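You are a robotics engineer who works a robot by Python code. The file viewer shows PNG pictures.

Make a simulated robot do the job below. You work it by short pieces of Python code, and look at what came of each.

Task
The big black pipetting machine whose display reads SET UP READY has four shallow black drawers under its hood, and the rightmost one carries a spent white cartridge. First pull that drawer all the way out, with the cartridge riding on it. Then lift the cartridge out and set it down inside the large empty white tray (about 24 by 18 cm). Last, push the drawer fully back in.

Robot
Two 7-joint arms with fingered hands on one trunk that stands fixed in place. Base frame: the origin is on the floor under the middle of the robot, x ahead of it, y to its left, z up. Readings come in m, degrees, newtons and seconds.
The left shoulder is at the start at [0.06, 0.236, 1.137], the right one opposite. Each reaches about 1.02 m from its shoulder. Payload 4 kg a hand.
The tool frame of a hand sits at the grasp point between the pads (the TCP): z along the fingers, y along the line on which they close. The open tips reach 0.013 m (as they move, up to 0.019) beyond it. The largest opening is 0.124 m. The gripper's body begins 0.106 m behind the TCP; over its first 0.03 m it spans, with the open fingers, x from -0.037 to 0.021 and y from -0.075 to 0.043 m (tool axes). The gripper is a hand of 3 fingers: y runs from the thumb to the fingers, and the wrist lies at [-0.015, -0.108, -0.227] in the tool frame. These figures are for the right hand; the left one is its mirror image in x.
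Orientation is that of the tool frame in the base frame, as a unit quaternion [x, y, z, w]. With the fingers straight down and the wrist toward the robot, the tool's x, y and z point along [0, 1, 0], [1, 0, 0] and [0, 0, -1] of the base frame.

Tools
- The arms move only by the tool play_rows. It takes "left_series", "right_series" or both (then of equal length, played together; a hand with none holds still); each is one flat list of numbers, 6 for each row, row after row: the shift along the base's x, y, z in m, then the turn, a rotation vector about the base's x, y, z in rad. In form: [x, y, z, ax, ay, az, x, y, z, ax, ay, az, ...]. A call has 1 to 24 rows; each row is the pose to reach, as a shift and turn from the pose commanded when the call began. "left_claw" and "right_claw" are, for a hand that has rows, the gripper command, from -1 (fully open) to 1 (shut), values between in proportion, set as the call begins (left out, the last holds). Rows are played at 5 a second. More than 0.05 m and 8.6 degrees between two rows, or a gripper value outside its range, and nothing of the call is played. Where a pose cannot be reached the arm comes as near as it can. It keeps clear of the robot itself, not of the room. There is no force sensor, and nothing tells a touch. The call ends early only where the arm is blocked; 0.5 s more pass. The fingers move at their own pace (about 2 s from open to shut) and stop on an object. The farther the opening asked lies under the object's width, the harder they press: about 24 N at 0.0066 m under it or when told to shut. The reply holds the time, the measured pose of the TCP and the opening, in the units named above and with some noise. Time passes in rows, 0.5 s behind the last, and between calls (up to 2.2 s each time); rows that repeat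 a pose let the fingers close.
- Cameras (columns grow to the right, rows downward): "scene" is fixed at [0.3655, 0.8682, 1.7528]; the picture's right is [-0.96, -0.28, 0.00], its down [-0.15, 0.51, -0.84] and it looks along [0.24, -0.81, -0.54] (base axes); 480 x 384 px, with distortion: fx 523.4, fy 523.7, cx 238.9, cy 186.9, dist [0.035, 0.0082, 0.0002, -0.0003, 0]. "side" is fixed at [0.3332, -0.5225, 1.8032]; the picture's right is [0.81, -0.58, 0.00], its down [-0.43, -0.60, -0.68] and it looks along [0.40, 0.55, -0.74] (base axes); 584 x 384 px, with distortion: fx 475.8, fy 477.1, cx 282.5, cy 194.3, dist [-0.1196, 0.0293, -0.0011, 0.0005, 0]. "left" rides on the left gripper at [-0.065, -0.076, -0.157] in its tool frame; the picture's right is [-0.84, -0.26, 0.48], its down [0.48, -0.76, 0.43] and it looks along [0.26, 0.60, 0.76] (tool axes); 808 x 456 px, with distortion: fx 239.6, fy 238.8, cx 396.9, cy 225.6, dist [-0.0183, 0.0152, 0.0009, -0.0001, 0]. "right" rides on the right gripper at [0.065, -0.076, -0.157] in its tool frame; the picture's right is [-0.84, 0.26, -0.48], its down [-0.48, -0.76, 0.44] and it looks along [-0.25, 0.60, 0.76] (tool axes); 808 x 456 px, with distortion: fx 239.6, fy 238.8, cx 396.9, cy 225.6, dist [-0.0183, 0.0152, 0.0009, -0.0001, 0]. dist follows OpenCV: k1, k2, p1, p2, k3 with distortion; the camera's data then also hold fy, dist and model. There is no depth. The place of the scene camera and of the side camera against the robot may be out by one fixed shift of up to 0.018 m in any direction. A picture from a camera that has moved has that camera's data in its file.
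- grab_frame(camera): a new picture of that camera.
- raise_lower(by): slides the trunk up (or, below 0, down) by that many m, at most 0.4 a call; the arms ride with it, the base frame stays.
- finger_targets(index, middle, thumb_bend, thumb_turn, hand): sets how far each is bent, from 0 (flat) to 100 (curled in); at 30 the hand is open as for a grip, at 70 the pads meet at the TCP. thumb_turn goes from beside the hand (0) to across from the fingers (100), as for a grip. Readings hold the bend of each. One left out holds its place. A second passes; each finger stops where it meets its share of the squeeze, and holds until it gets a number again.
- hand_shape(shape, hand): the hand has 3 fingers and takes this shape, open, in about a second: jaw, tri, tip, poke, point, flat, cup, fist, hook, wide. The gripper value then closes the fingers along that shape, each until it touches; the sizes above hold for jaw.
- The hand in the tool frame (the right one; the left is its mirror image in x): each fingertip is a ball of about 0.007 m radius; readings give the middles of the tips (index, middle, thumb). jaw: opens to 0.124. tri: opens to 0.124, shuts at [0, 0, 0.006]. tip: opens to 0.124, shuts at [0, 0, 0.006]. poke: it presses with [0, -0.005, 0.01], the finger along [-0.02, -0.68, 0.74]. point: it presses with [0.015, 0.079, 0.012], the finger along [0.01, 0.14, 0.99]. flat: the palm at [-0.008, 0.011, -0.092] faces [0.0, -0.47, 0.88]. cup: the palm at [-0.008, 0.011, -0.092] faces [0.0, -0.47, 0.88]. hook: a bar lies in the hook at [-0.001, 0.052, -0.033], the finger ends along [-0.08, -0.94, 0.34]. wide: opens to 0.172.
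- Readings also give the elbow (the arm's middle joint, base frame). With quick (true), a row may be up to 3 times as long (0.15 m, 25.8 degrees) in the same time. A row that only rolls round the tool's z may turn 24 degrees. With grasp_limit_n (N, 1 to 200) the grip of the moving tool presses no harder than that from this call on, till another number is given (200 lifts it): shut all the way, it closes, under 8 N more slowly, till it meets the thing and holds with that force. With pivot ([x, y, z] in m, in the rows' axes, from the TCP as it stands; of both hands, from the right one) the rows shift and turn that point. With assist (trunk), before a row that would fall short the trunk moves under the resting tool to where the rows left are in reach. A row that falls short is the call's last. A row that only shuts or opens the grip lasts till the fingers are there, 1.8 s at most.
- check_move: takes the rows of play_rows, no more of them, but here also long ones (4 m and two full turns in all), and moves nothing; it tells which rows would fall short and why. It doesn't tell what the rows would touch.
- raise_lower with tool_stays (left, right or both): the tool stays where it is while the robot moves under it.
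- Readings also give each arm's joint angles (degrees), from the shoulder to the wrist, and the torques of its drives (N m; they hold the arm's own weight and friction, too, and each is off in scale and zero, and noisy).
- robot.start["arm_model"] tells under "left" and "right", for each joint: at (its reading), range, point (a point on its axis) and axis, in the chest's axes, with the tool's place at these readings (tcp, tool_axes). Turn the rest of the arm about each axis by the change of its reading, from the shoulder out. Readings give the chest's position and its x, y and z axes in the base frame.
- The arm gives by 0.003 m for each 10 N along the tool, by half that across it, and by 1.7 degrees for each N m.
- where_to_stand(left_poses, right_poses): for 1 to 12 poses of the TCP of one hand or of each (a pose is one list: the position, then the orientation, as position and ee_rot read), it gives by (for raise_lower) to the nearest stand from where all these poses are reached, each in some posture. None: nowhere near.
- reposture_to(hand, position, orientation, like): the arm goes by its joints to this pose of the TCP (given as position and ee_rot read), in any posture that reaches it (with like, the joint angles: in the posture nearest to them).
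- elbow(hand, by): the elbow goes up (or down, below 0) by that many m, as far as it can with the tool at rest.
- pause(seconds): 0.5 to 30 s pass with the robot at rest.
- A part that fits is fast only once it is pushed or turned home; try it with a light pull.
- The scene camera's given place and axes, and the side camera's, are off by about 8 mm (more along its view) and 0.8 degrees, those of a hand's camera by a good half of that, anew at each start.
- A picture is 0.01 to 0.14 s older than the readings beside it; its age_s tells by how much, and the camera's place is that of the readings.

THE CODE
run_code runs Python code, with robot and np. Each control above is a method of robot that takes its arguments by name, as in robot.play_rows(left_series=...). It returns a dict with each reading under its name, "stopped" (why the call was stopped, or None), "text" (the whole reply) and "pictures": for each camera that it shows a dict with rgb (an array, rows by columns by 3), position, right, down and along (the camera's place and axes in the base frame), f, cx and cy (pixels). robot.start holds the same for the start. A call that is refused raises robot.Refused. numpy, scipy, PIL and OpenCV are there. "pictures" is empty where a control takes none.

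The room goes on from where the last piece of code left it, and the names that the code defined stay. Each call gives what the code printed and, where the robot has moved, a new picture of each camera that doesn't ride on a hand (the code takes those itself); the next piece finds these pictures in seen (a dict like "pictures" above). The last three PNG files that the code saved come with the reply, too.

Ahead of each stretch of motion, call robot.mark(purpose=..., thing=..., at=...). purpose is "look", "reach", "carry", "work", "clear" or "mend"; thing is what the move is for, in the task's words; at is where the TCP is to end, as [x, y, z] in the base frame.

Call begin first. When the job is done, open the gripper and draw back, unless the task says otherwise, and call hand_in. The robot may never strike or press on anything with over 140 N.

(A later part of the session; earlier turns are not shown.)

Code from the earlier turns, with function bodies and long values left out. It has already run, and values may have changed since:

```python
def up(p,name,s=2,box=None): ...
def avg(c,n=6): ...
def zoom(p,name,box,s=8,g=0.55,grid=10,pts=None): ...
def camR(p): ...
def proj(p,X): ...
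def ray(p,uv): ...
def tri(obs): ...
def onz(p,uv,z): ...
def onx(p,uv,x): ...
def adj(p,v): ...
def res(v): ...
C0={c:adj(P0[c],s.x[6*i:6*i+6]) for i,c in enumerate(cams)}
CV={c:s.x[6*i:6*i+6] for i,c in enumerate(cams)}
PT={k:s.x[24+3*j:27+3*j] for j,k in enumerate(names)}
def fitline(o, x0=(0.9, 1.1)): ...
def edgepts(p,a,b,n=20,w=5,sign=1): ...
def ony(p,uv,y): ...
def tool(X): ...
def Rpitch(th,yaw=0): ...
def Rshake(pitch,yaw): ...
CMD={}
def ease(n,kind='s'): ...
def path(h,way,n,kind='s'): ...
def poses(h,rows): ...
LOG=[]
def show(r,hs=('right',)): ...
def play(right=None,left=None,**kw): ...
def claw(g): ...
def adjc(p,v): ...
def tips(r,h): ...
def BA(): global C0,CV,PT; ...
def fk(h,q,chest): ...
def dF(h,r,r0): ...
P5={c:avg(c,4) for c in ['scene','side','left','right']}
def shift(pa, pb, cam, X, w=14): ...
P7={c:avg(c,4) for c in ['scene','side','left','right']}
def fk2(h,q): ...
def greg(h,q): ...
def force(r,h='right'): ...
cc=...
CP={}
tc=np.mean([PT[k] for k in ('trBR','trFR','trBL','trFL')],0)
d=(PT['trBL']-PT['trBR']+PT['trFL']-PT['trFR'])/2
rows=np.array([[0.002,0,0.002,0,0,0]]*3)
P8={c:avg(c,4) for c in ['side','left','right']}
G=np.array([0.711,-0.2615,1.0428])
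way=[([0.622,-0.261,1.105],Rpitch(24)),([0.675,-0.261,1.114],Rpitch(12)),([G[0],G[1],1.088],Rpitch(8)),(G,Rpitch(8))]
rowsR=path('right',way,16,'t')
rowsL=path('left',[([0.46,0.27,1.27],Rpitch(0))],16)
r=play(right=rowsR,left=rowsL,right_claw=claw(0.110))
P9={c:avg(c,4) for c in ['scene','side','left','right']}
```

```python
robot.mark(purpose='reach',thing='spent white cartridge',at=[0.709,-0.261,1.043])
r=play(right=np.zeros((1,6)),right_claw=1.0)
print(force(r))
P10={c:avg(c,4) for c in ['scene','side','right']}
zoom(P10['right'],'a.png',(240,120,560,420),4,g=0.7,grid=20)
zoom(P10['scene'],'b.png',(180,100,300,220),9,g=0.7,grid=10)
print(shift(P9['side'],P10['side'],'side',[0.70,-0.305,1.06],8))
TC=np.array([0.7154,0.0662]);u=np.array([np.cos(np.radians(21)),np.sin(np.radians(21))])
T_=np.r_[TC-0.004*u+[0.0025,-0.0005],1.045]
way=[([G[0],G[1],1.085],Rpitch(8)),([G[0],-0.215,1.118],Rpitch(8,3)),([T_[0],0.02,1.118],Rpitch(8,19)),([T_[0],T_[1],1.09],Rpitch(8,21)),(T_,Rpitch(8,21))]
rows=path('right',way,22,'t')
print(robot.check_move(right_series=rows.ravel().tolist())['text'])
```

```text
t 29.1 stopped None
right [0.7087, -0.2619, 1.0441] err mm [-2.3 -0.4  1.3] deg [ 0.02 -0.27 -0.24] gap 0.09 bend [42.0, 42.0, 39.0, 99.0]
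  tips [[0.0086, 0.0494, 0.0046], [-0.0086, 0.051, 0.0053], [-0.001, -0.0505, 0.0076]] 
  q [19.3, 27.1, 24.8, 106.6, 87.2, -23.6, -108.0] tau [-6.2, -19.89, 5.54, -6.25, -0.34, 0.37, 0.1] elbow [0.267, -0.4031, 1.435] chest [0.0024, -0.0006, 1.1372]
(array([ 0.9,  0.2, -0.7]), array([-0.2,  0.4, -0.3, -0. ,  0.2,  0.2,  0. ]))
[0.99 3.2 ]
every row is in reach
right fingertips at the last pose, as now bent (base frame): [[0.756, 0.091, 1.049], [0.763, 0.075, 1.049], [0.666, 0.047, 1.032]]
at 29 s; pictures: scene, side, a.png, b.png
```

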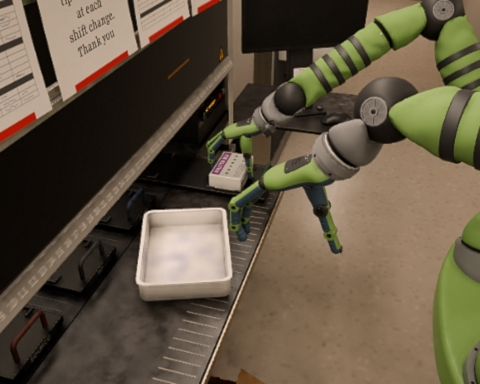

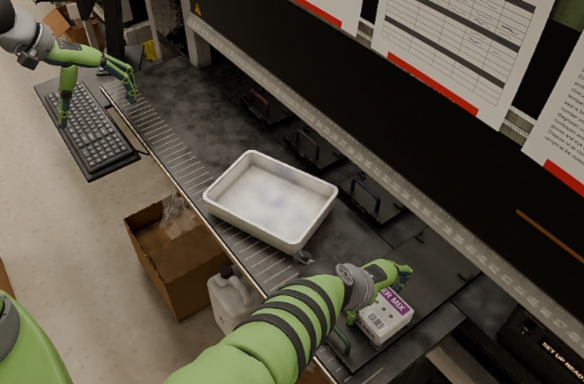

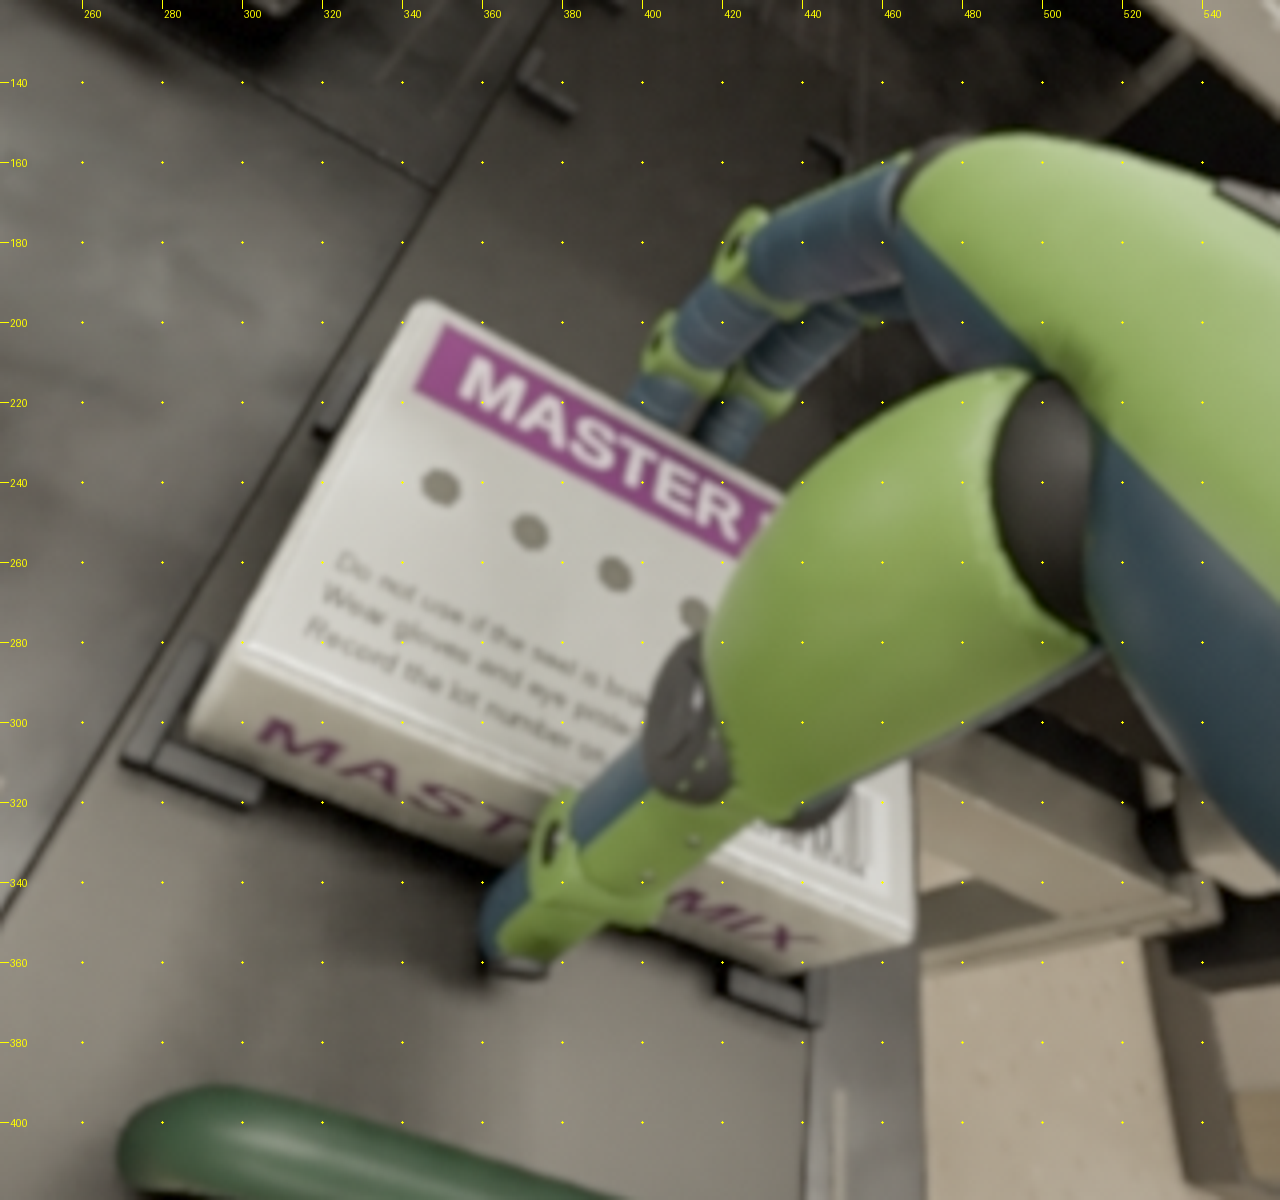

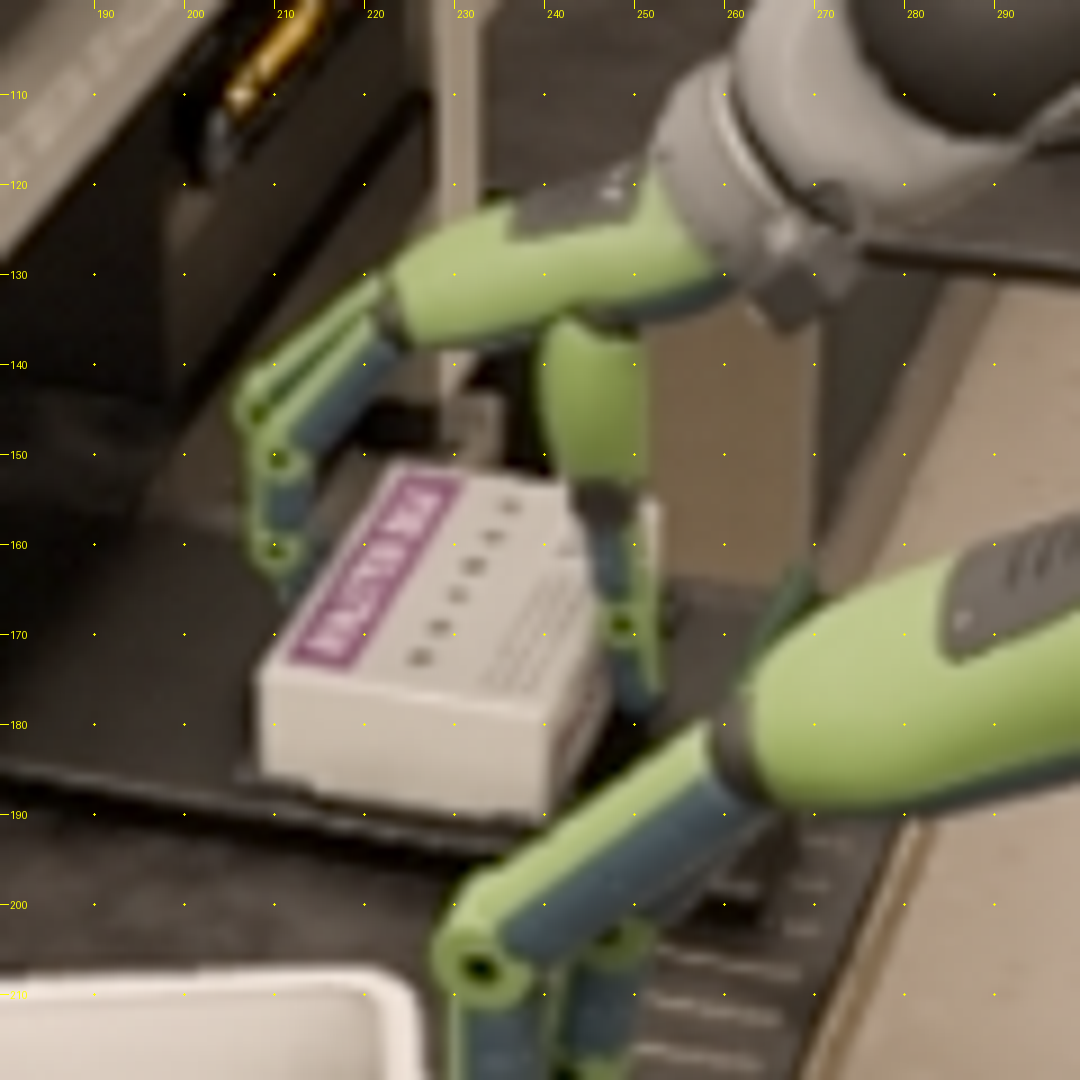

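```python
robot.mark(purpose='carry',thing='spent white cartridge',at=[0.712,0.065,1.034])
rows=path('right',[([G[0],G[1],1.09],Rpitch(8))],5)
r=play(right=rows)
print(force(r))
P11={c:avg(c,4) for c in ['scene','side','right']}
zoom(P11['right'],'a.png',(240,120,560,420),4,g=0.7,grid=20)
zoom(P11['scene'],'b.png',(180,90,300,210),9,g=0.7,grid=10)
zoom(P11['side'],'c.png',(290,210,490,384),5,g=0.6,grid=20)
```

```text
t 30.5 stopped None
right [0.7103, -0.261, 1.0928] err mm [-0.7  0.5  2.8] deg [ 0.01 -0.11 -0.08] gap 0.09 bend [42.0, 42.0, 40.0, 99.0]
  tips [[0.0086, 0.0494, 0.0046], [-0.0086, 0.051, 0.0053], [0.0003, -0.0512, 0.0078]] 
  q [20.2, 24.2, 28.2, 103.8, 100.9, -26.4, -121.3] tau [-5.76, -20.5, 6.31, -8.31, -0.33, 0.61, 0.08] elbow [0.2489, -0.4017, 1.4461] chest [0.0024, -0.0006, 1.1372]
(array([ 2.7, -0.4,  1.2]), array([ 0. , -0.8,  0.4, -1.7,  0.2,  0.2,  0. ]))
at 31 s; pictures: scene, side, a.png, b.png, c.png
```

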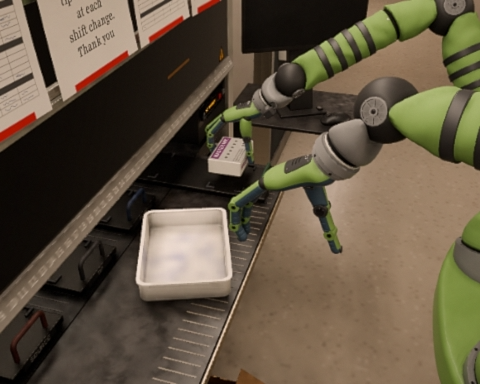

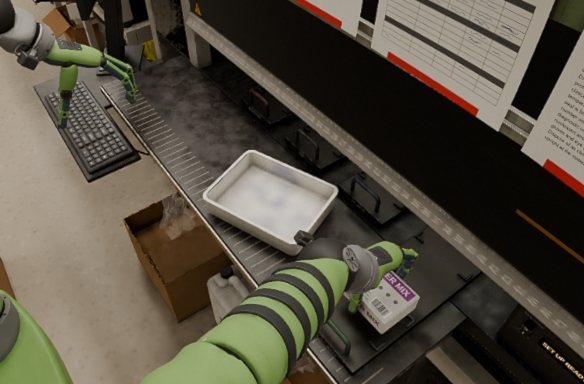

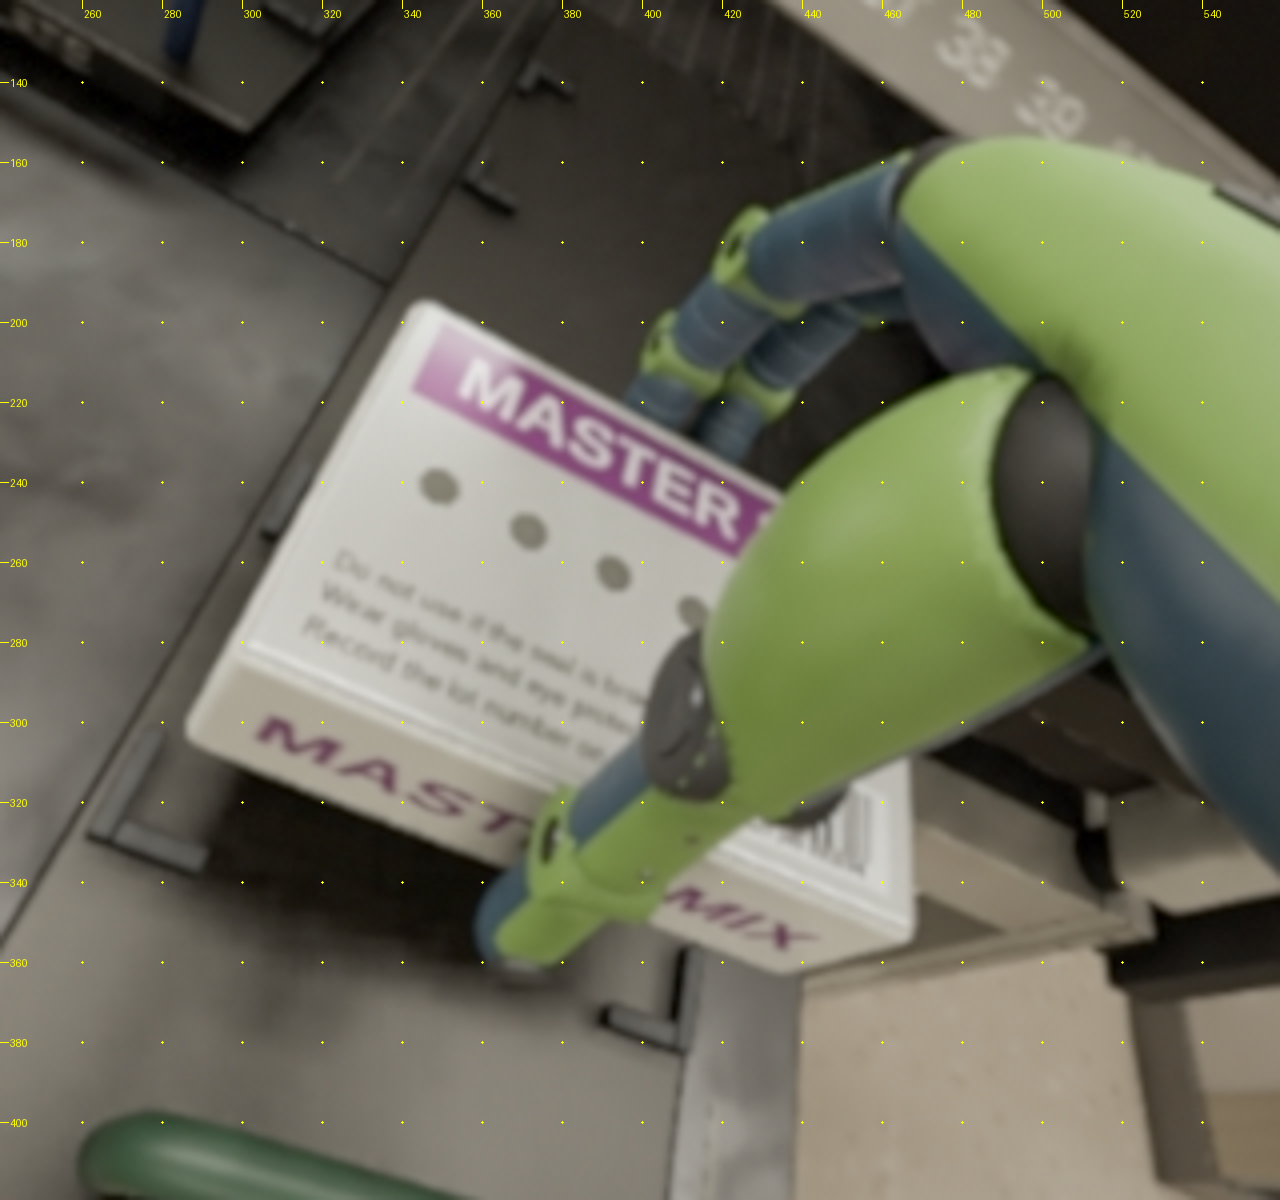

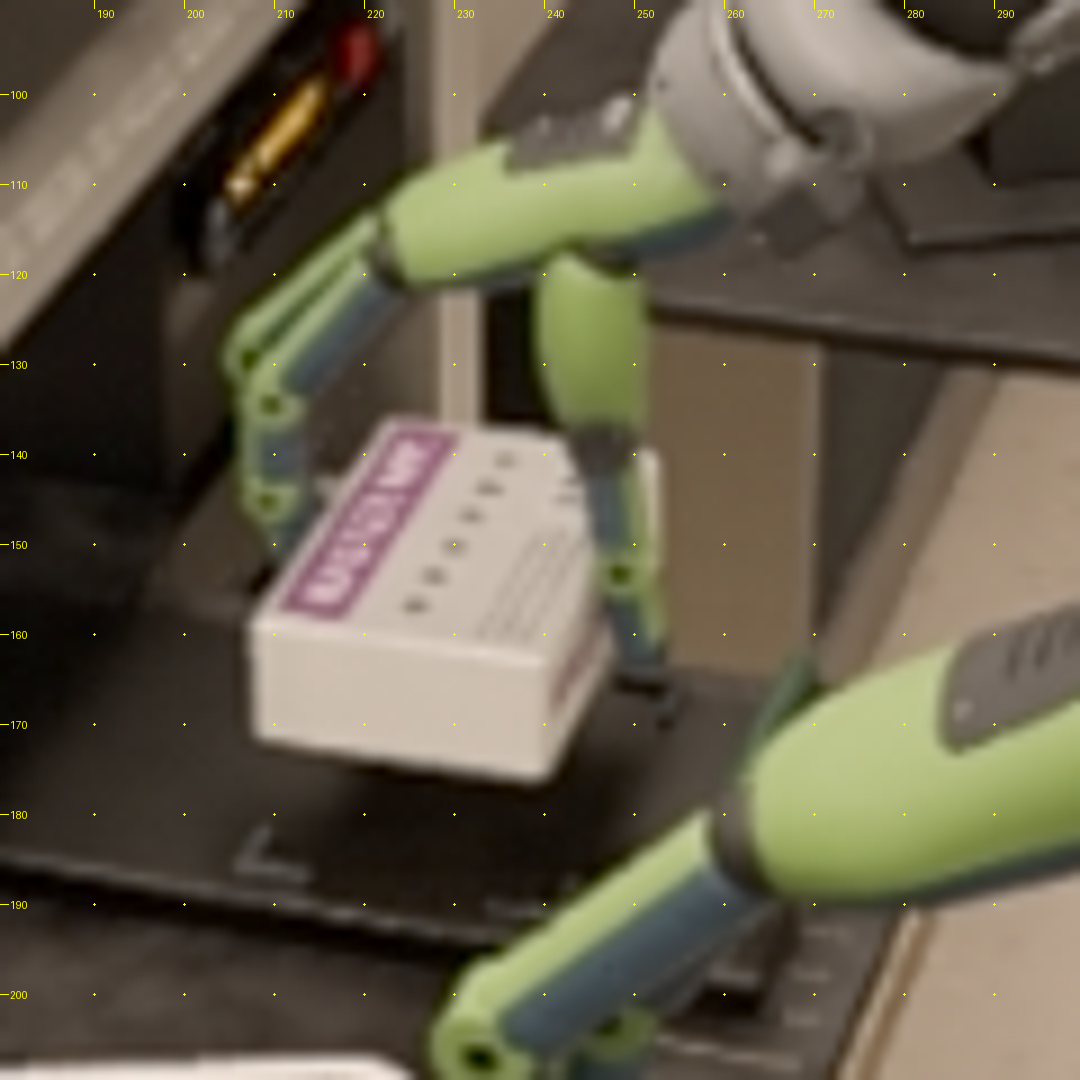

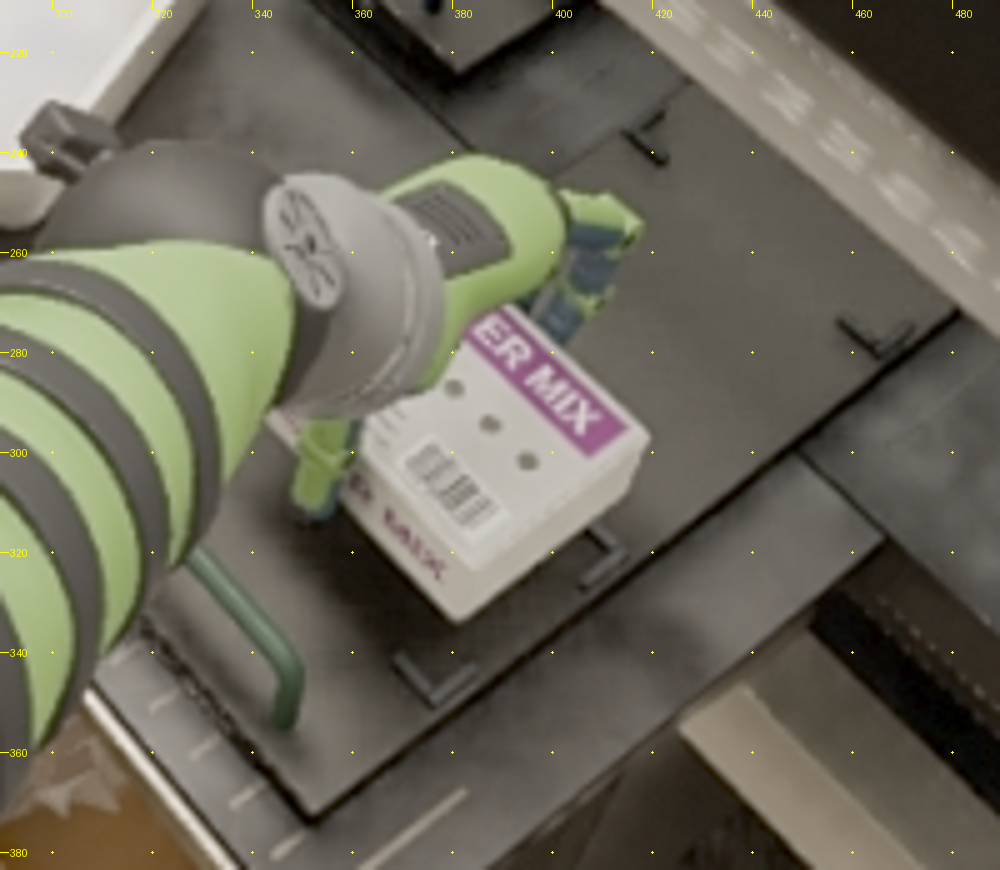

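```python
T_=np.r_[TC-0.005*u+[0.002,-0.0005],1.044]
way=[([G[0],-0.19,1.112],Rpitch(8,4)),([T_[0],0.015,1.110],Rpitch(8,19)),([T_[0],T_[1]-0.003,1.085],Rpitch(8,21)),(T_,Rpitch(8,21))]
rows=path('right',way,20,'s')
for p,R in poses('right',rows): print(p.round(3),end=' ')
t=robot.check_move(right_series=rows.ravel().tolist())['text'];print(t)
assert t.startswith('every row')
robot.mark(purpose='carry',thing='spent white cartridge',at=[0.711,0.064,1.034])
r=play(right=rows)
print(force(r))
P12={c:avg(c,4) for c in ['scene','side','right','left']}
zoom(P12['right'],'a.png',(140,60,640,456),3,g=1.2,grid=20)
zoom(P12['scene'],'b.png',(120,150,280,310),7,g=1.2,grid=10)
zoom(P12['left'],'c.png',(400,60,720,330),4,g=1.2,grid=20)
```

```text
[ 0.711 -0.259  1.091] [ 0.711 -0.252  1.094] [ 0.711 -0.24   1.099] [ 0.711 -0.225  1.105] [ 0.711 -0.206  1.11 ] [ 0.711 -0.184  1.112] [ 0.711 -0.16   1.112] [ 0.711 -0.133  1.112] [ 0.712 -0.105  1.112] [ 0.712 -0.077  1.112] [ 0.712 -0.048  1.111] [ 0.713 -0.021  1.111] [0.713 0.004 1.11 ] [0.713 0.028 1.108] [0.713 0.052 1.096] [0.713 0.061 1.083] [0.713 0.063 1.07 ] [0.713 0.064 1.056] [0.713 0.064 1.047] [0.713 0.064 1.044] every row is in reach
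right fingertips at the last pose, as now bent (base frame): [[0.754, 0.09, 1.048], [0.761, 0.075, 1.048], [0.664, 0.047, 1.031]]
t 34.9 stopped None
right [0.7109, 0.0639, 1.0461] err mm [-1.8 -0.   2.1] deg [-0.09 -0.02  0.15] gap 0.0901 bend [42.0, 42.0, 40.0, 99.0]
  tips [[0.0086, 0.0494, 0.0046], [-0.0092, 0.0507, 0.0057], [0.0003, -0.0519, 0.0067]] 
  q [-5.6, 46.5, 30.7, 92.7, 90.1, -34.6, -113.4] tau [-7.36, -23.71, 7.13, -7.1, -0.65, 0.67, 0.09] elbow [0.3684, -0.2747, 1.387] chest [0.0021, 0.0016, 1.1376]
(array([2.2, 0.7, 0.5]), array([ 0. , -0.6,  0.1, -1.1, -0. ,  0.4,  0. ]))
at 35 s; pictures: scene, side, a.png, b.png, c.png
```

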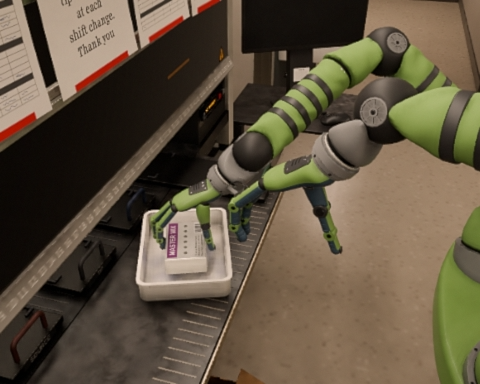

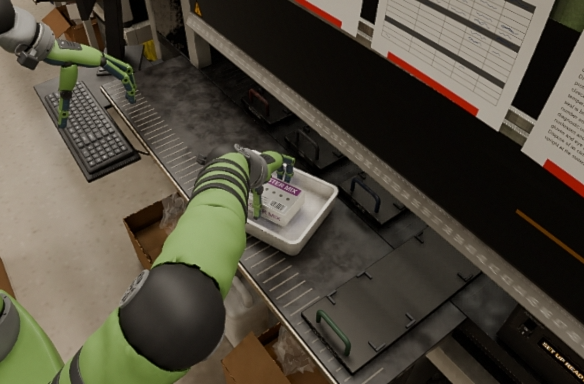

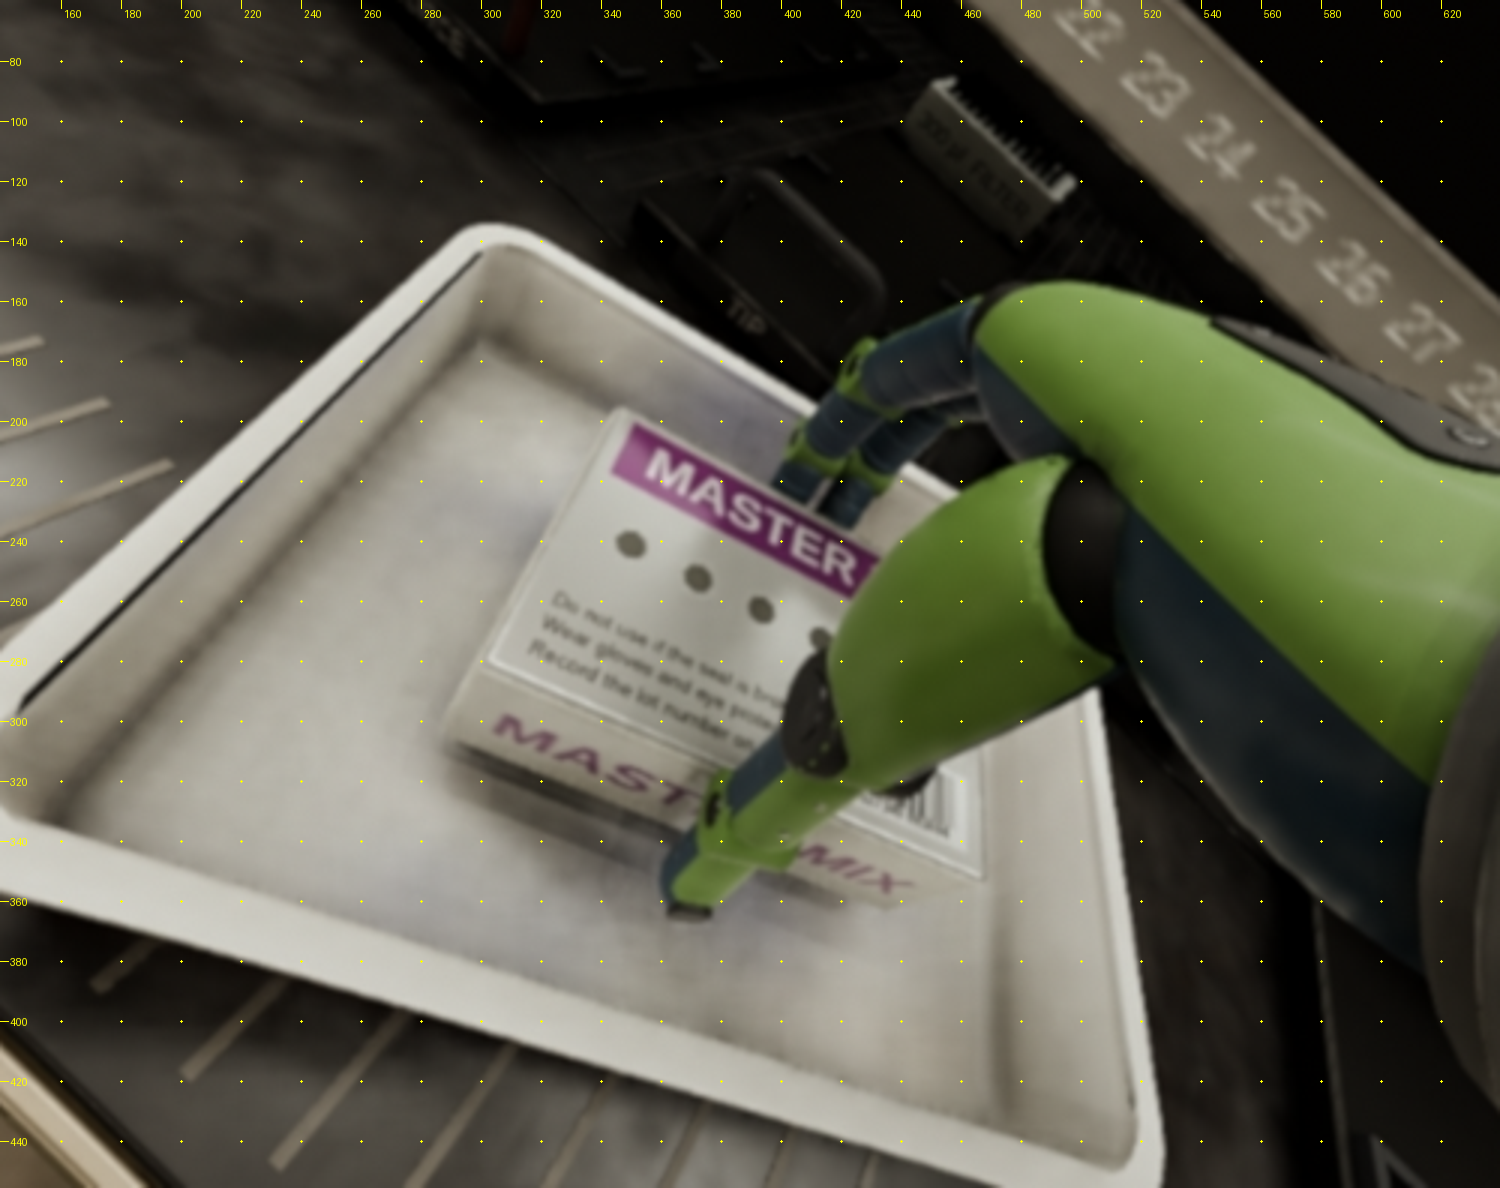

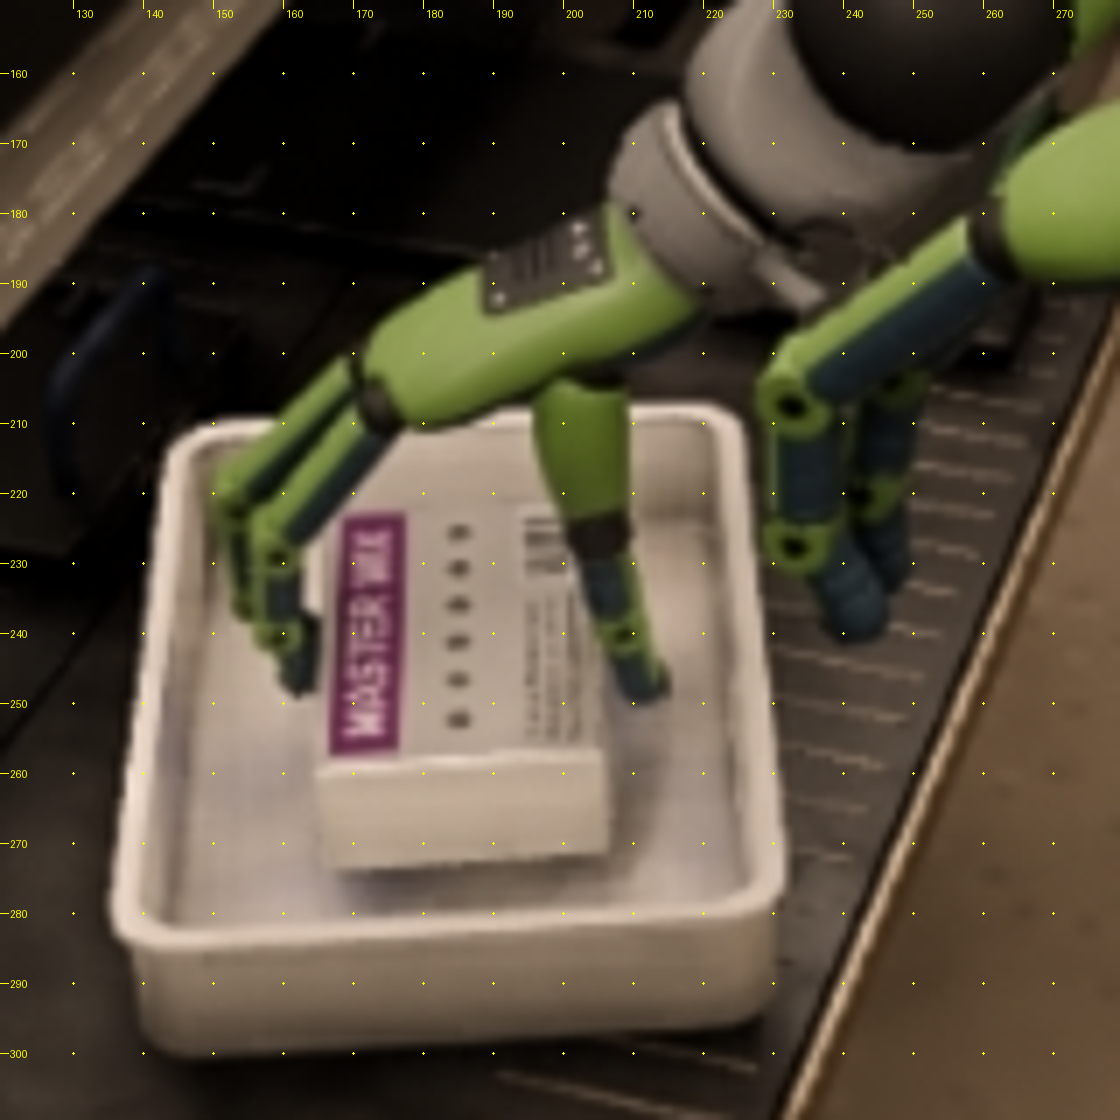

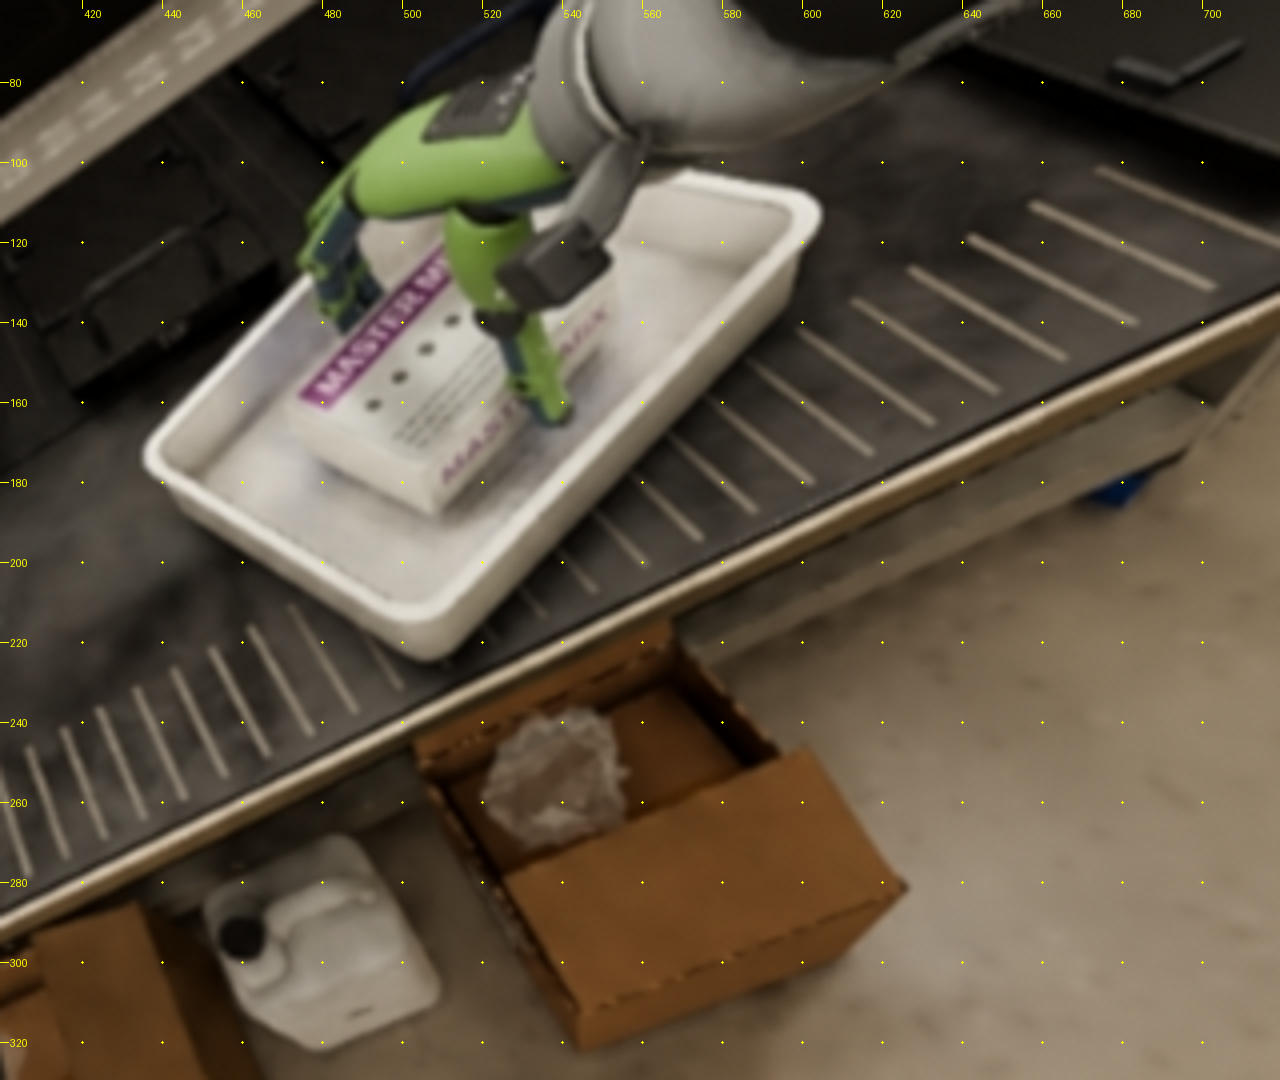

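```python
cr=adjc(P12['right'],CV['right']);cl=adjc(P12['left'],CV['left']);c5=adjc(P5['right'],CV['right'])
print('floor corner',tri([(cr,(299,173)),(C0['side'],(251.5,164.5))]))
print('floor edge',tri([(cr,(472,410)),(C0['scene'],(218,224))]))
print('tick',tri([(c5,(194,272)),(C0['side'],(304.5,280))]),tri([(c5,(160,258.5)),(C0['side'],(298,272.5))]),tri([(c5,(194,272)),(C0['side'],(298,272.5))]),tri([(c5,(160,258.5)),(C0['side'],(291,265))]))
print('tick',tri([(cl,(673.5,102)),(C0['left'],(607,231.5))]),tri([(cl,(657,110.5)),(C0['left'],(589.5,238.5))]))
print('cart top dot',tri([(cr,(350,241)),(cl,(493,160.7)),(C0['scene'],(185,252.3))]))
print('cart bottom',tri([(cr,(287.5,305)),(cl,(508,188)),(C0['scene'],(206,271.5))]))
```

```text
floor corner [0.75435261 0.20524275 1.004861  ]
floor edge [ 0.6761943  -0.03234339  1.03914442]
tick [ 0.65997149 -0.12889143  1.00043801] [ 0.66022435 -0.10678599  1.00031997] [ 0.65834441 -0.12009316  1.00446331] [ 0.6590872  -0.09707651  1.0037997 ]
tick [ 0.66190338 -0.17859832  0.99670302] [ 0.6620039  -0.1545691   0.99819386]
cart top dot [0.69646048 0.10905433 1.0607129 ]
cart bottom [0.65257777 0.10911963 1.02075642]
at 35 s; pictures: none, as the robot has not moved
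```

```python
robot.mark(purpose='carry',thing='spent white cartridge',at=[0.711,0.064,1.030])
prev=LOG[-1]
rows=path('right',[(CMD['right'][0]+[0,0,-0.0165],Rpitch(8,21))],4)
r=play(right=rows)
print(force(r),dF('right',r,prev).round(1))
P13={c:avg(c,4) for c in ['scene','side','right','left']}
zoom(P13['right'],'a.png',(240,120,560,420),4,g=1.0,grid=20)
zoom(P13['scene'],'b.png',(120,190,250,310),8,g=1.2,grid=10)
```

```text
t 36.0 stopped None
right [0.7092, 0.0657, 1.0321] err mm [-3.5  1.8  4.6] deg [-0.11 -0.27 -0.02] gap 0.0901 bend [42.0, 42.0, 40.0, 99.0]
  tips [[0.0086, 0.0494, 0.0046], [-0.0092, 0.0507, 0.0057], [0.0003, -0.0519, 0.0067]] 
  q [-5.9, 47.4, 29.5, 93.4, 87.0, -33.6, -110.1] tau [-7.41, -20.54, 5.68, -5.67, -0.29, 0.43, 0.04] elbow [0.3721, -0.2696, 1.3846] chest [0.0017, 0.0015, 1.1377]
(array([ 3.4,  2.4, -4.6]), array([ 0. ,  2.7, -1.3,  0.2,  0.3,  0.2, -0. ])) [ 0.7  1.3 -4.8]
at 36 s; pictures: scene, side, a.png, b.png
```

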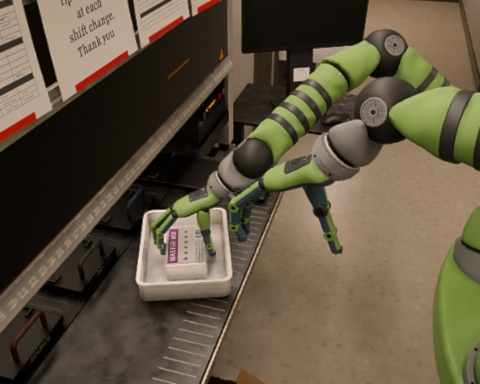

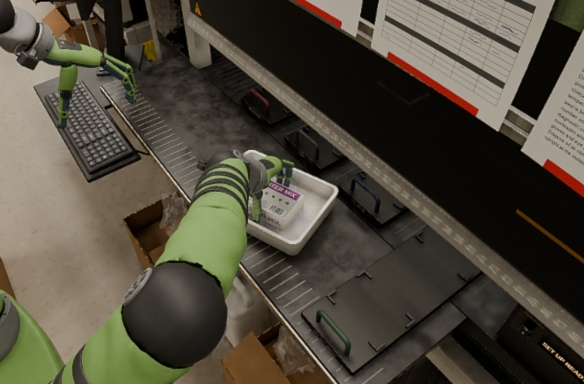

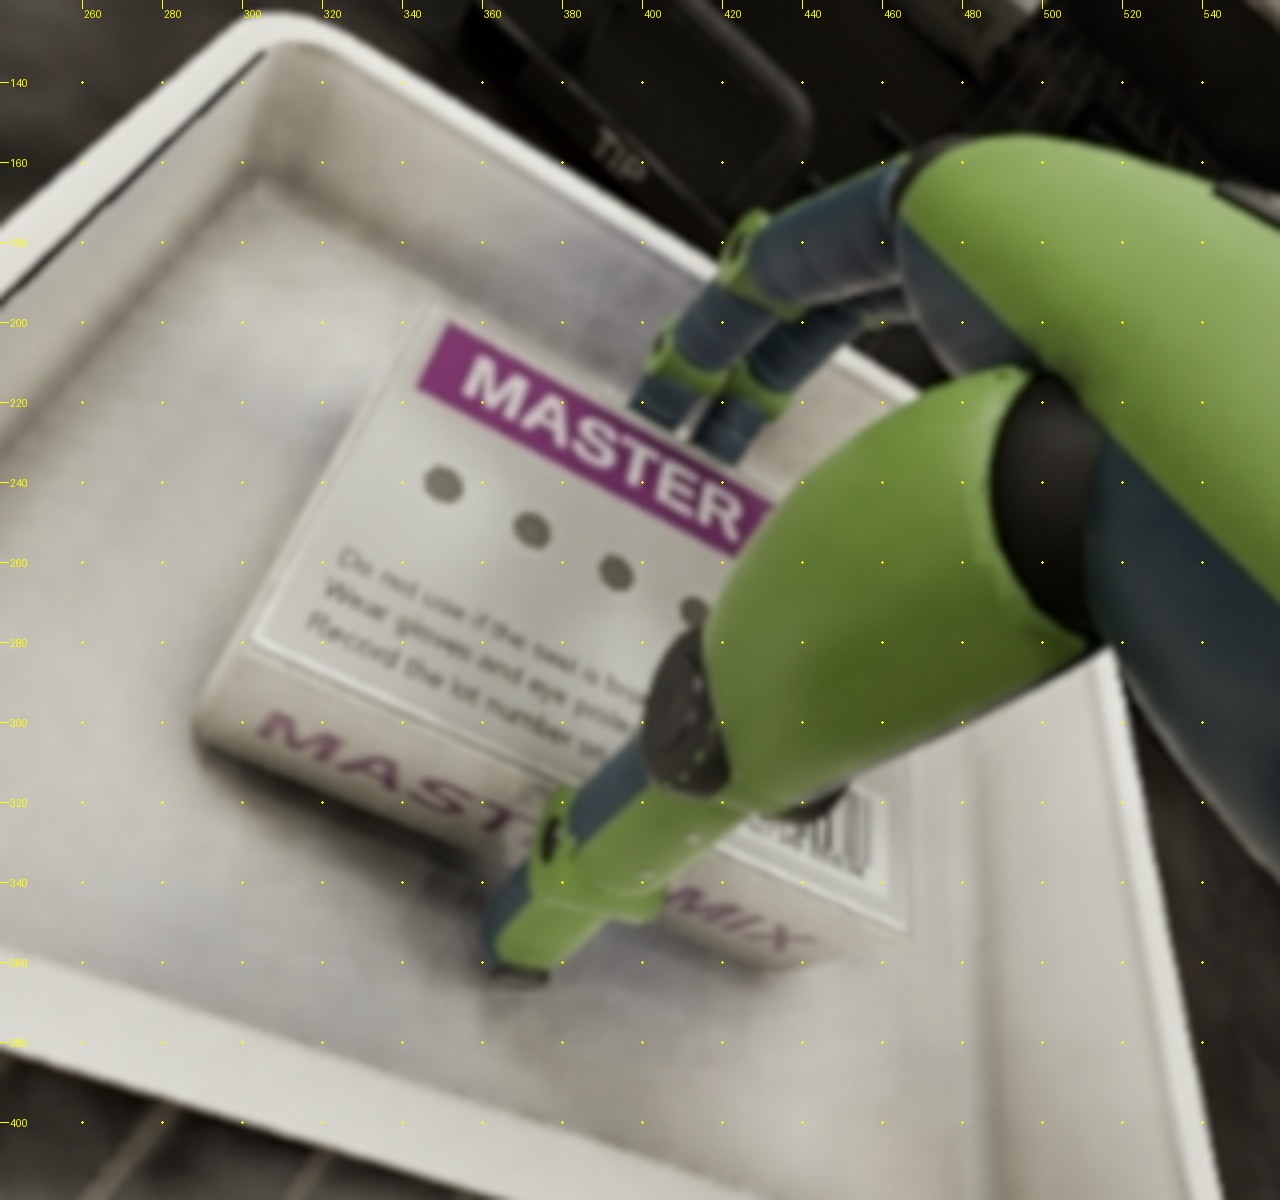

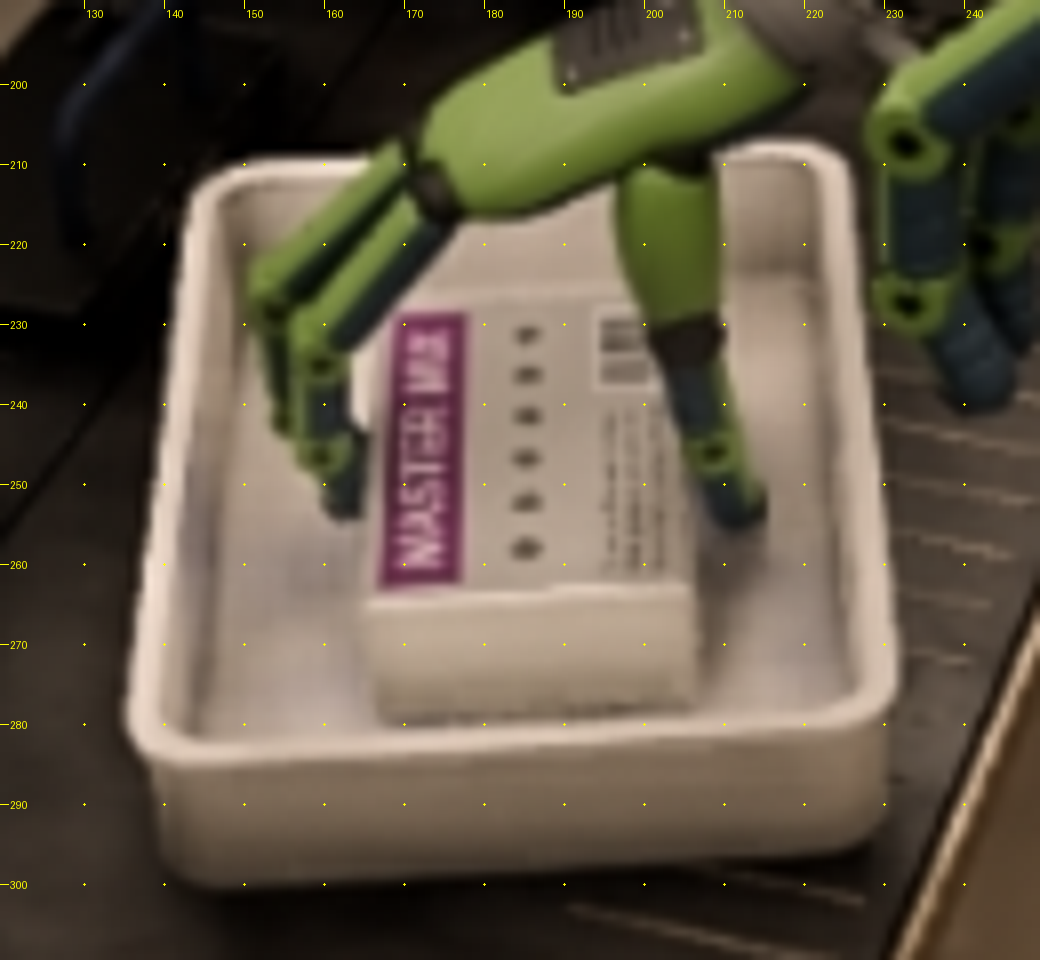

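```python
robot.mark(purpose='clear',thing='spent white cartridge',at=[0.711,0.064,1.09])
z=np.r_[0.001,0.002,0.002,0.002+0.06*ease(5)]
rows=np.c_[np.zeros((8,2)),z,np.zeros((8,3))]
r=play(right=rows,right_claw=claw(0.106))
P14={c:avg(c,4) for c in ['scene','side','right','left']}
zoom(P14['right'],'a.png',(140,60,640,456),2.5,g=1.0,grid=20)
zoom(P14['side'],'b.png',(280,270,400,384),9,g=0.6,grid=10)
print('drawer since the stop',shift(P8['side'],P14['side'],'side',[0.617,-0.30,1.035],9),shift(P8['side'],P14['side'],'side',[0.603,-0.333,1.017],8))
H=np.array([0.6175,-0.2607,1.0586])+[0.0025,-0.0007,-0.0012]
zt=Rpitch(35).apply([0,0,1])
way=[([0.68,-0.04,1.118],Rpitch(15,14)),([0.602,-0.235,1.108],Rpitch(33,1)),(H-0.03*zt,Rpitch(35)),(H,Rpitch(35))]
rows=path('right',way,22,'s')
for p,R in poses('right',rows): print(p.round(3),end=' ')
R62=(Rpitch(62)*CMD['right'][1].inv()).as_rotvec()
ext=np.array([np.r_[H+[dx,0,0]-CMD['right'][0],R62] for dx in (0.1,0.2,0.27)])
print(robot.check_move(right_series=rows.ravel().tolist())['text'])
print(robot.check_move(right_series=np.r_[rows[1::2],ext].ravel().tolist())['text'])
```

```text
t 39.2 stopped None
right [0.7105, 0.0658, 1.0903] err mm [-2.2  1.9  0.8] deg [-0.06 -0.18  0.15] gap 0.1053 bend [35.0, 36.0, 37.0, 98.0]
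  tips [[0.0082, 0.0604, 0.0046], [-0.0094, 0.0597, 0.0054], [-0.0004, -0.0606, 0.004]] 
  q [-5.6, 44.1, 33.5, 90.2, 97.3, -37.6, -120.5] tau [-7.19, -22.32, 7.16, -7.19, -0.44, 0.48, 0.04] elbow [0.3562, -0.2784, 1.4008] chest [0.0019, 0.0016, 1.1376]
code19:17: RuntimeWarning: invalid value encountered in divide
  b=map_coordinates(B,[g[0]+u2[1],g[1]+u2[0]],order=1);b=(b-b.mean())/b.std();best.append(((a*b).mean(),s_))
drawer since the stop [0.76 2.  ] [ nan -60.]
[0.712 0.062 1.09 ] [0.71  0.056 1.093] [0.707 0.046 1.097] [0.704 0.033 1.102] [0.699 0.017 1.107] [ 0.693 -0.002  1.113] [ 0.686 -0.022  1.117] [ 0.678 -0.044  1.118] [ 0.669 -0.068  1.118] [ 0.657 -0.093  1.117] [ 0.644 -0.119  1.117] [ 0.631 -0.145  1.116] [ 0.619 -0.17   1.114] [ 0.61  -0.193  1.113] [ 0.604 -0.214  1.111] [ 0.602 -0.232  1.108] [ 0.602 -0.249  1.1  ] [ 0.603 -0.261  1.085] [ 0.606 -0.261  1.074] [ 0.613 -0.261  1.065] [ 0.618 -0.261  1.059] [ 0.62  -0.261  1.057] every row is in reach
right fingertips at the last pose, as now bent (base frame): [[0.67, -0.252, 1.09], [0.67, -0.269, 1.089], [0.57, -0.26, 1.021]]
every row is in reach
right fingertips at the last pose, as now bent (base frame): [[0.921, -0.252, 1.111], [0.92, -0.269, 1.11], [0.862, -0.26, 1.003]]
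at 39 s; pictures: scene, side, a.png, b.png
```

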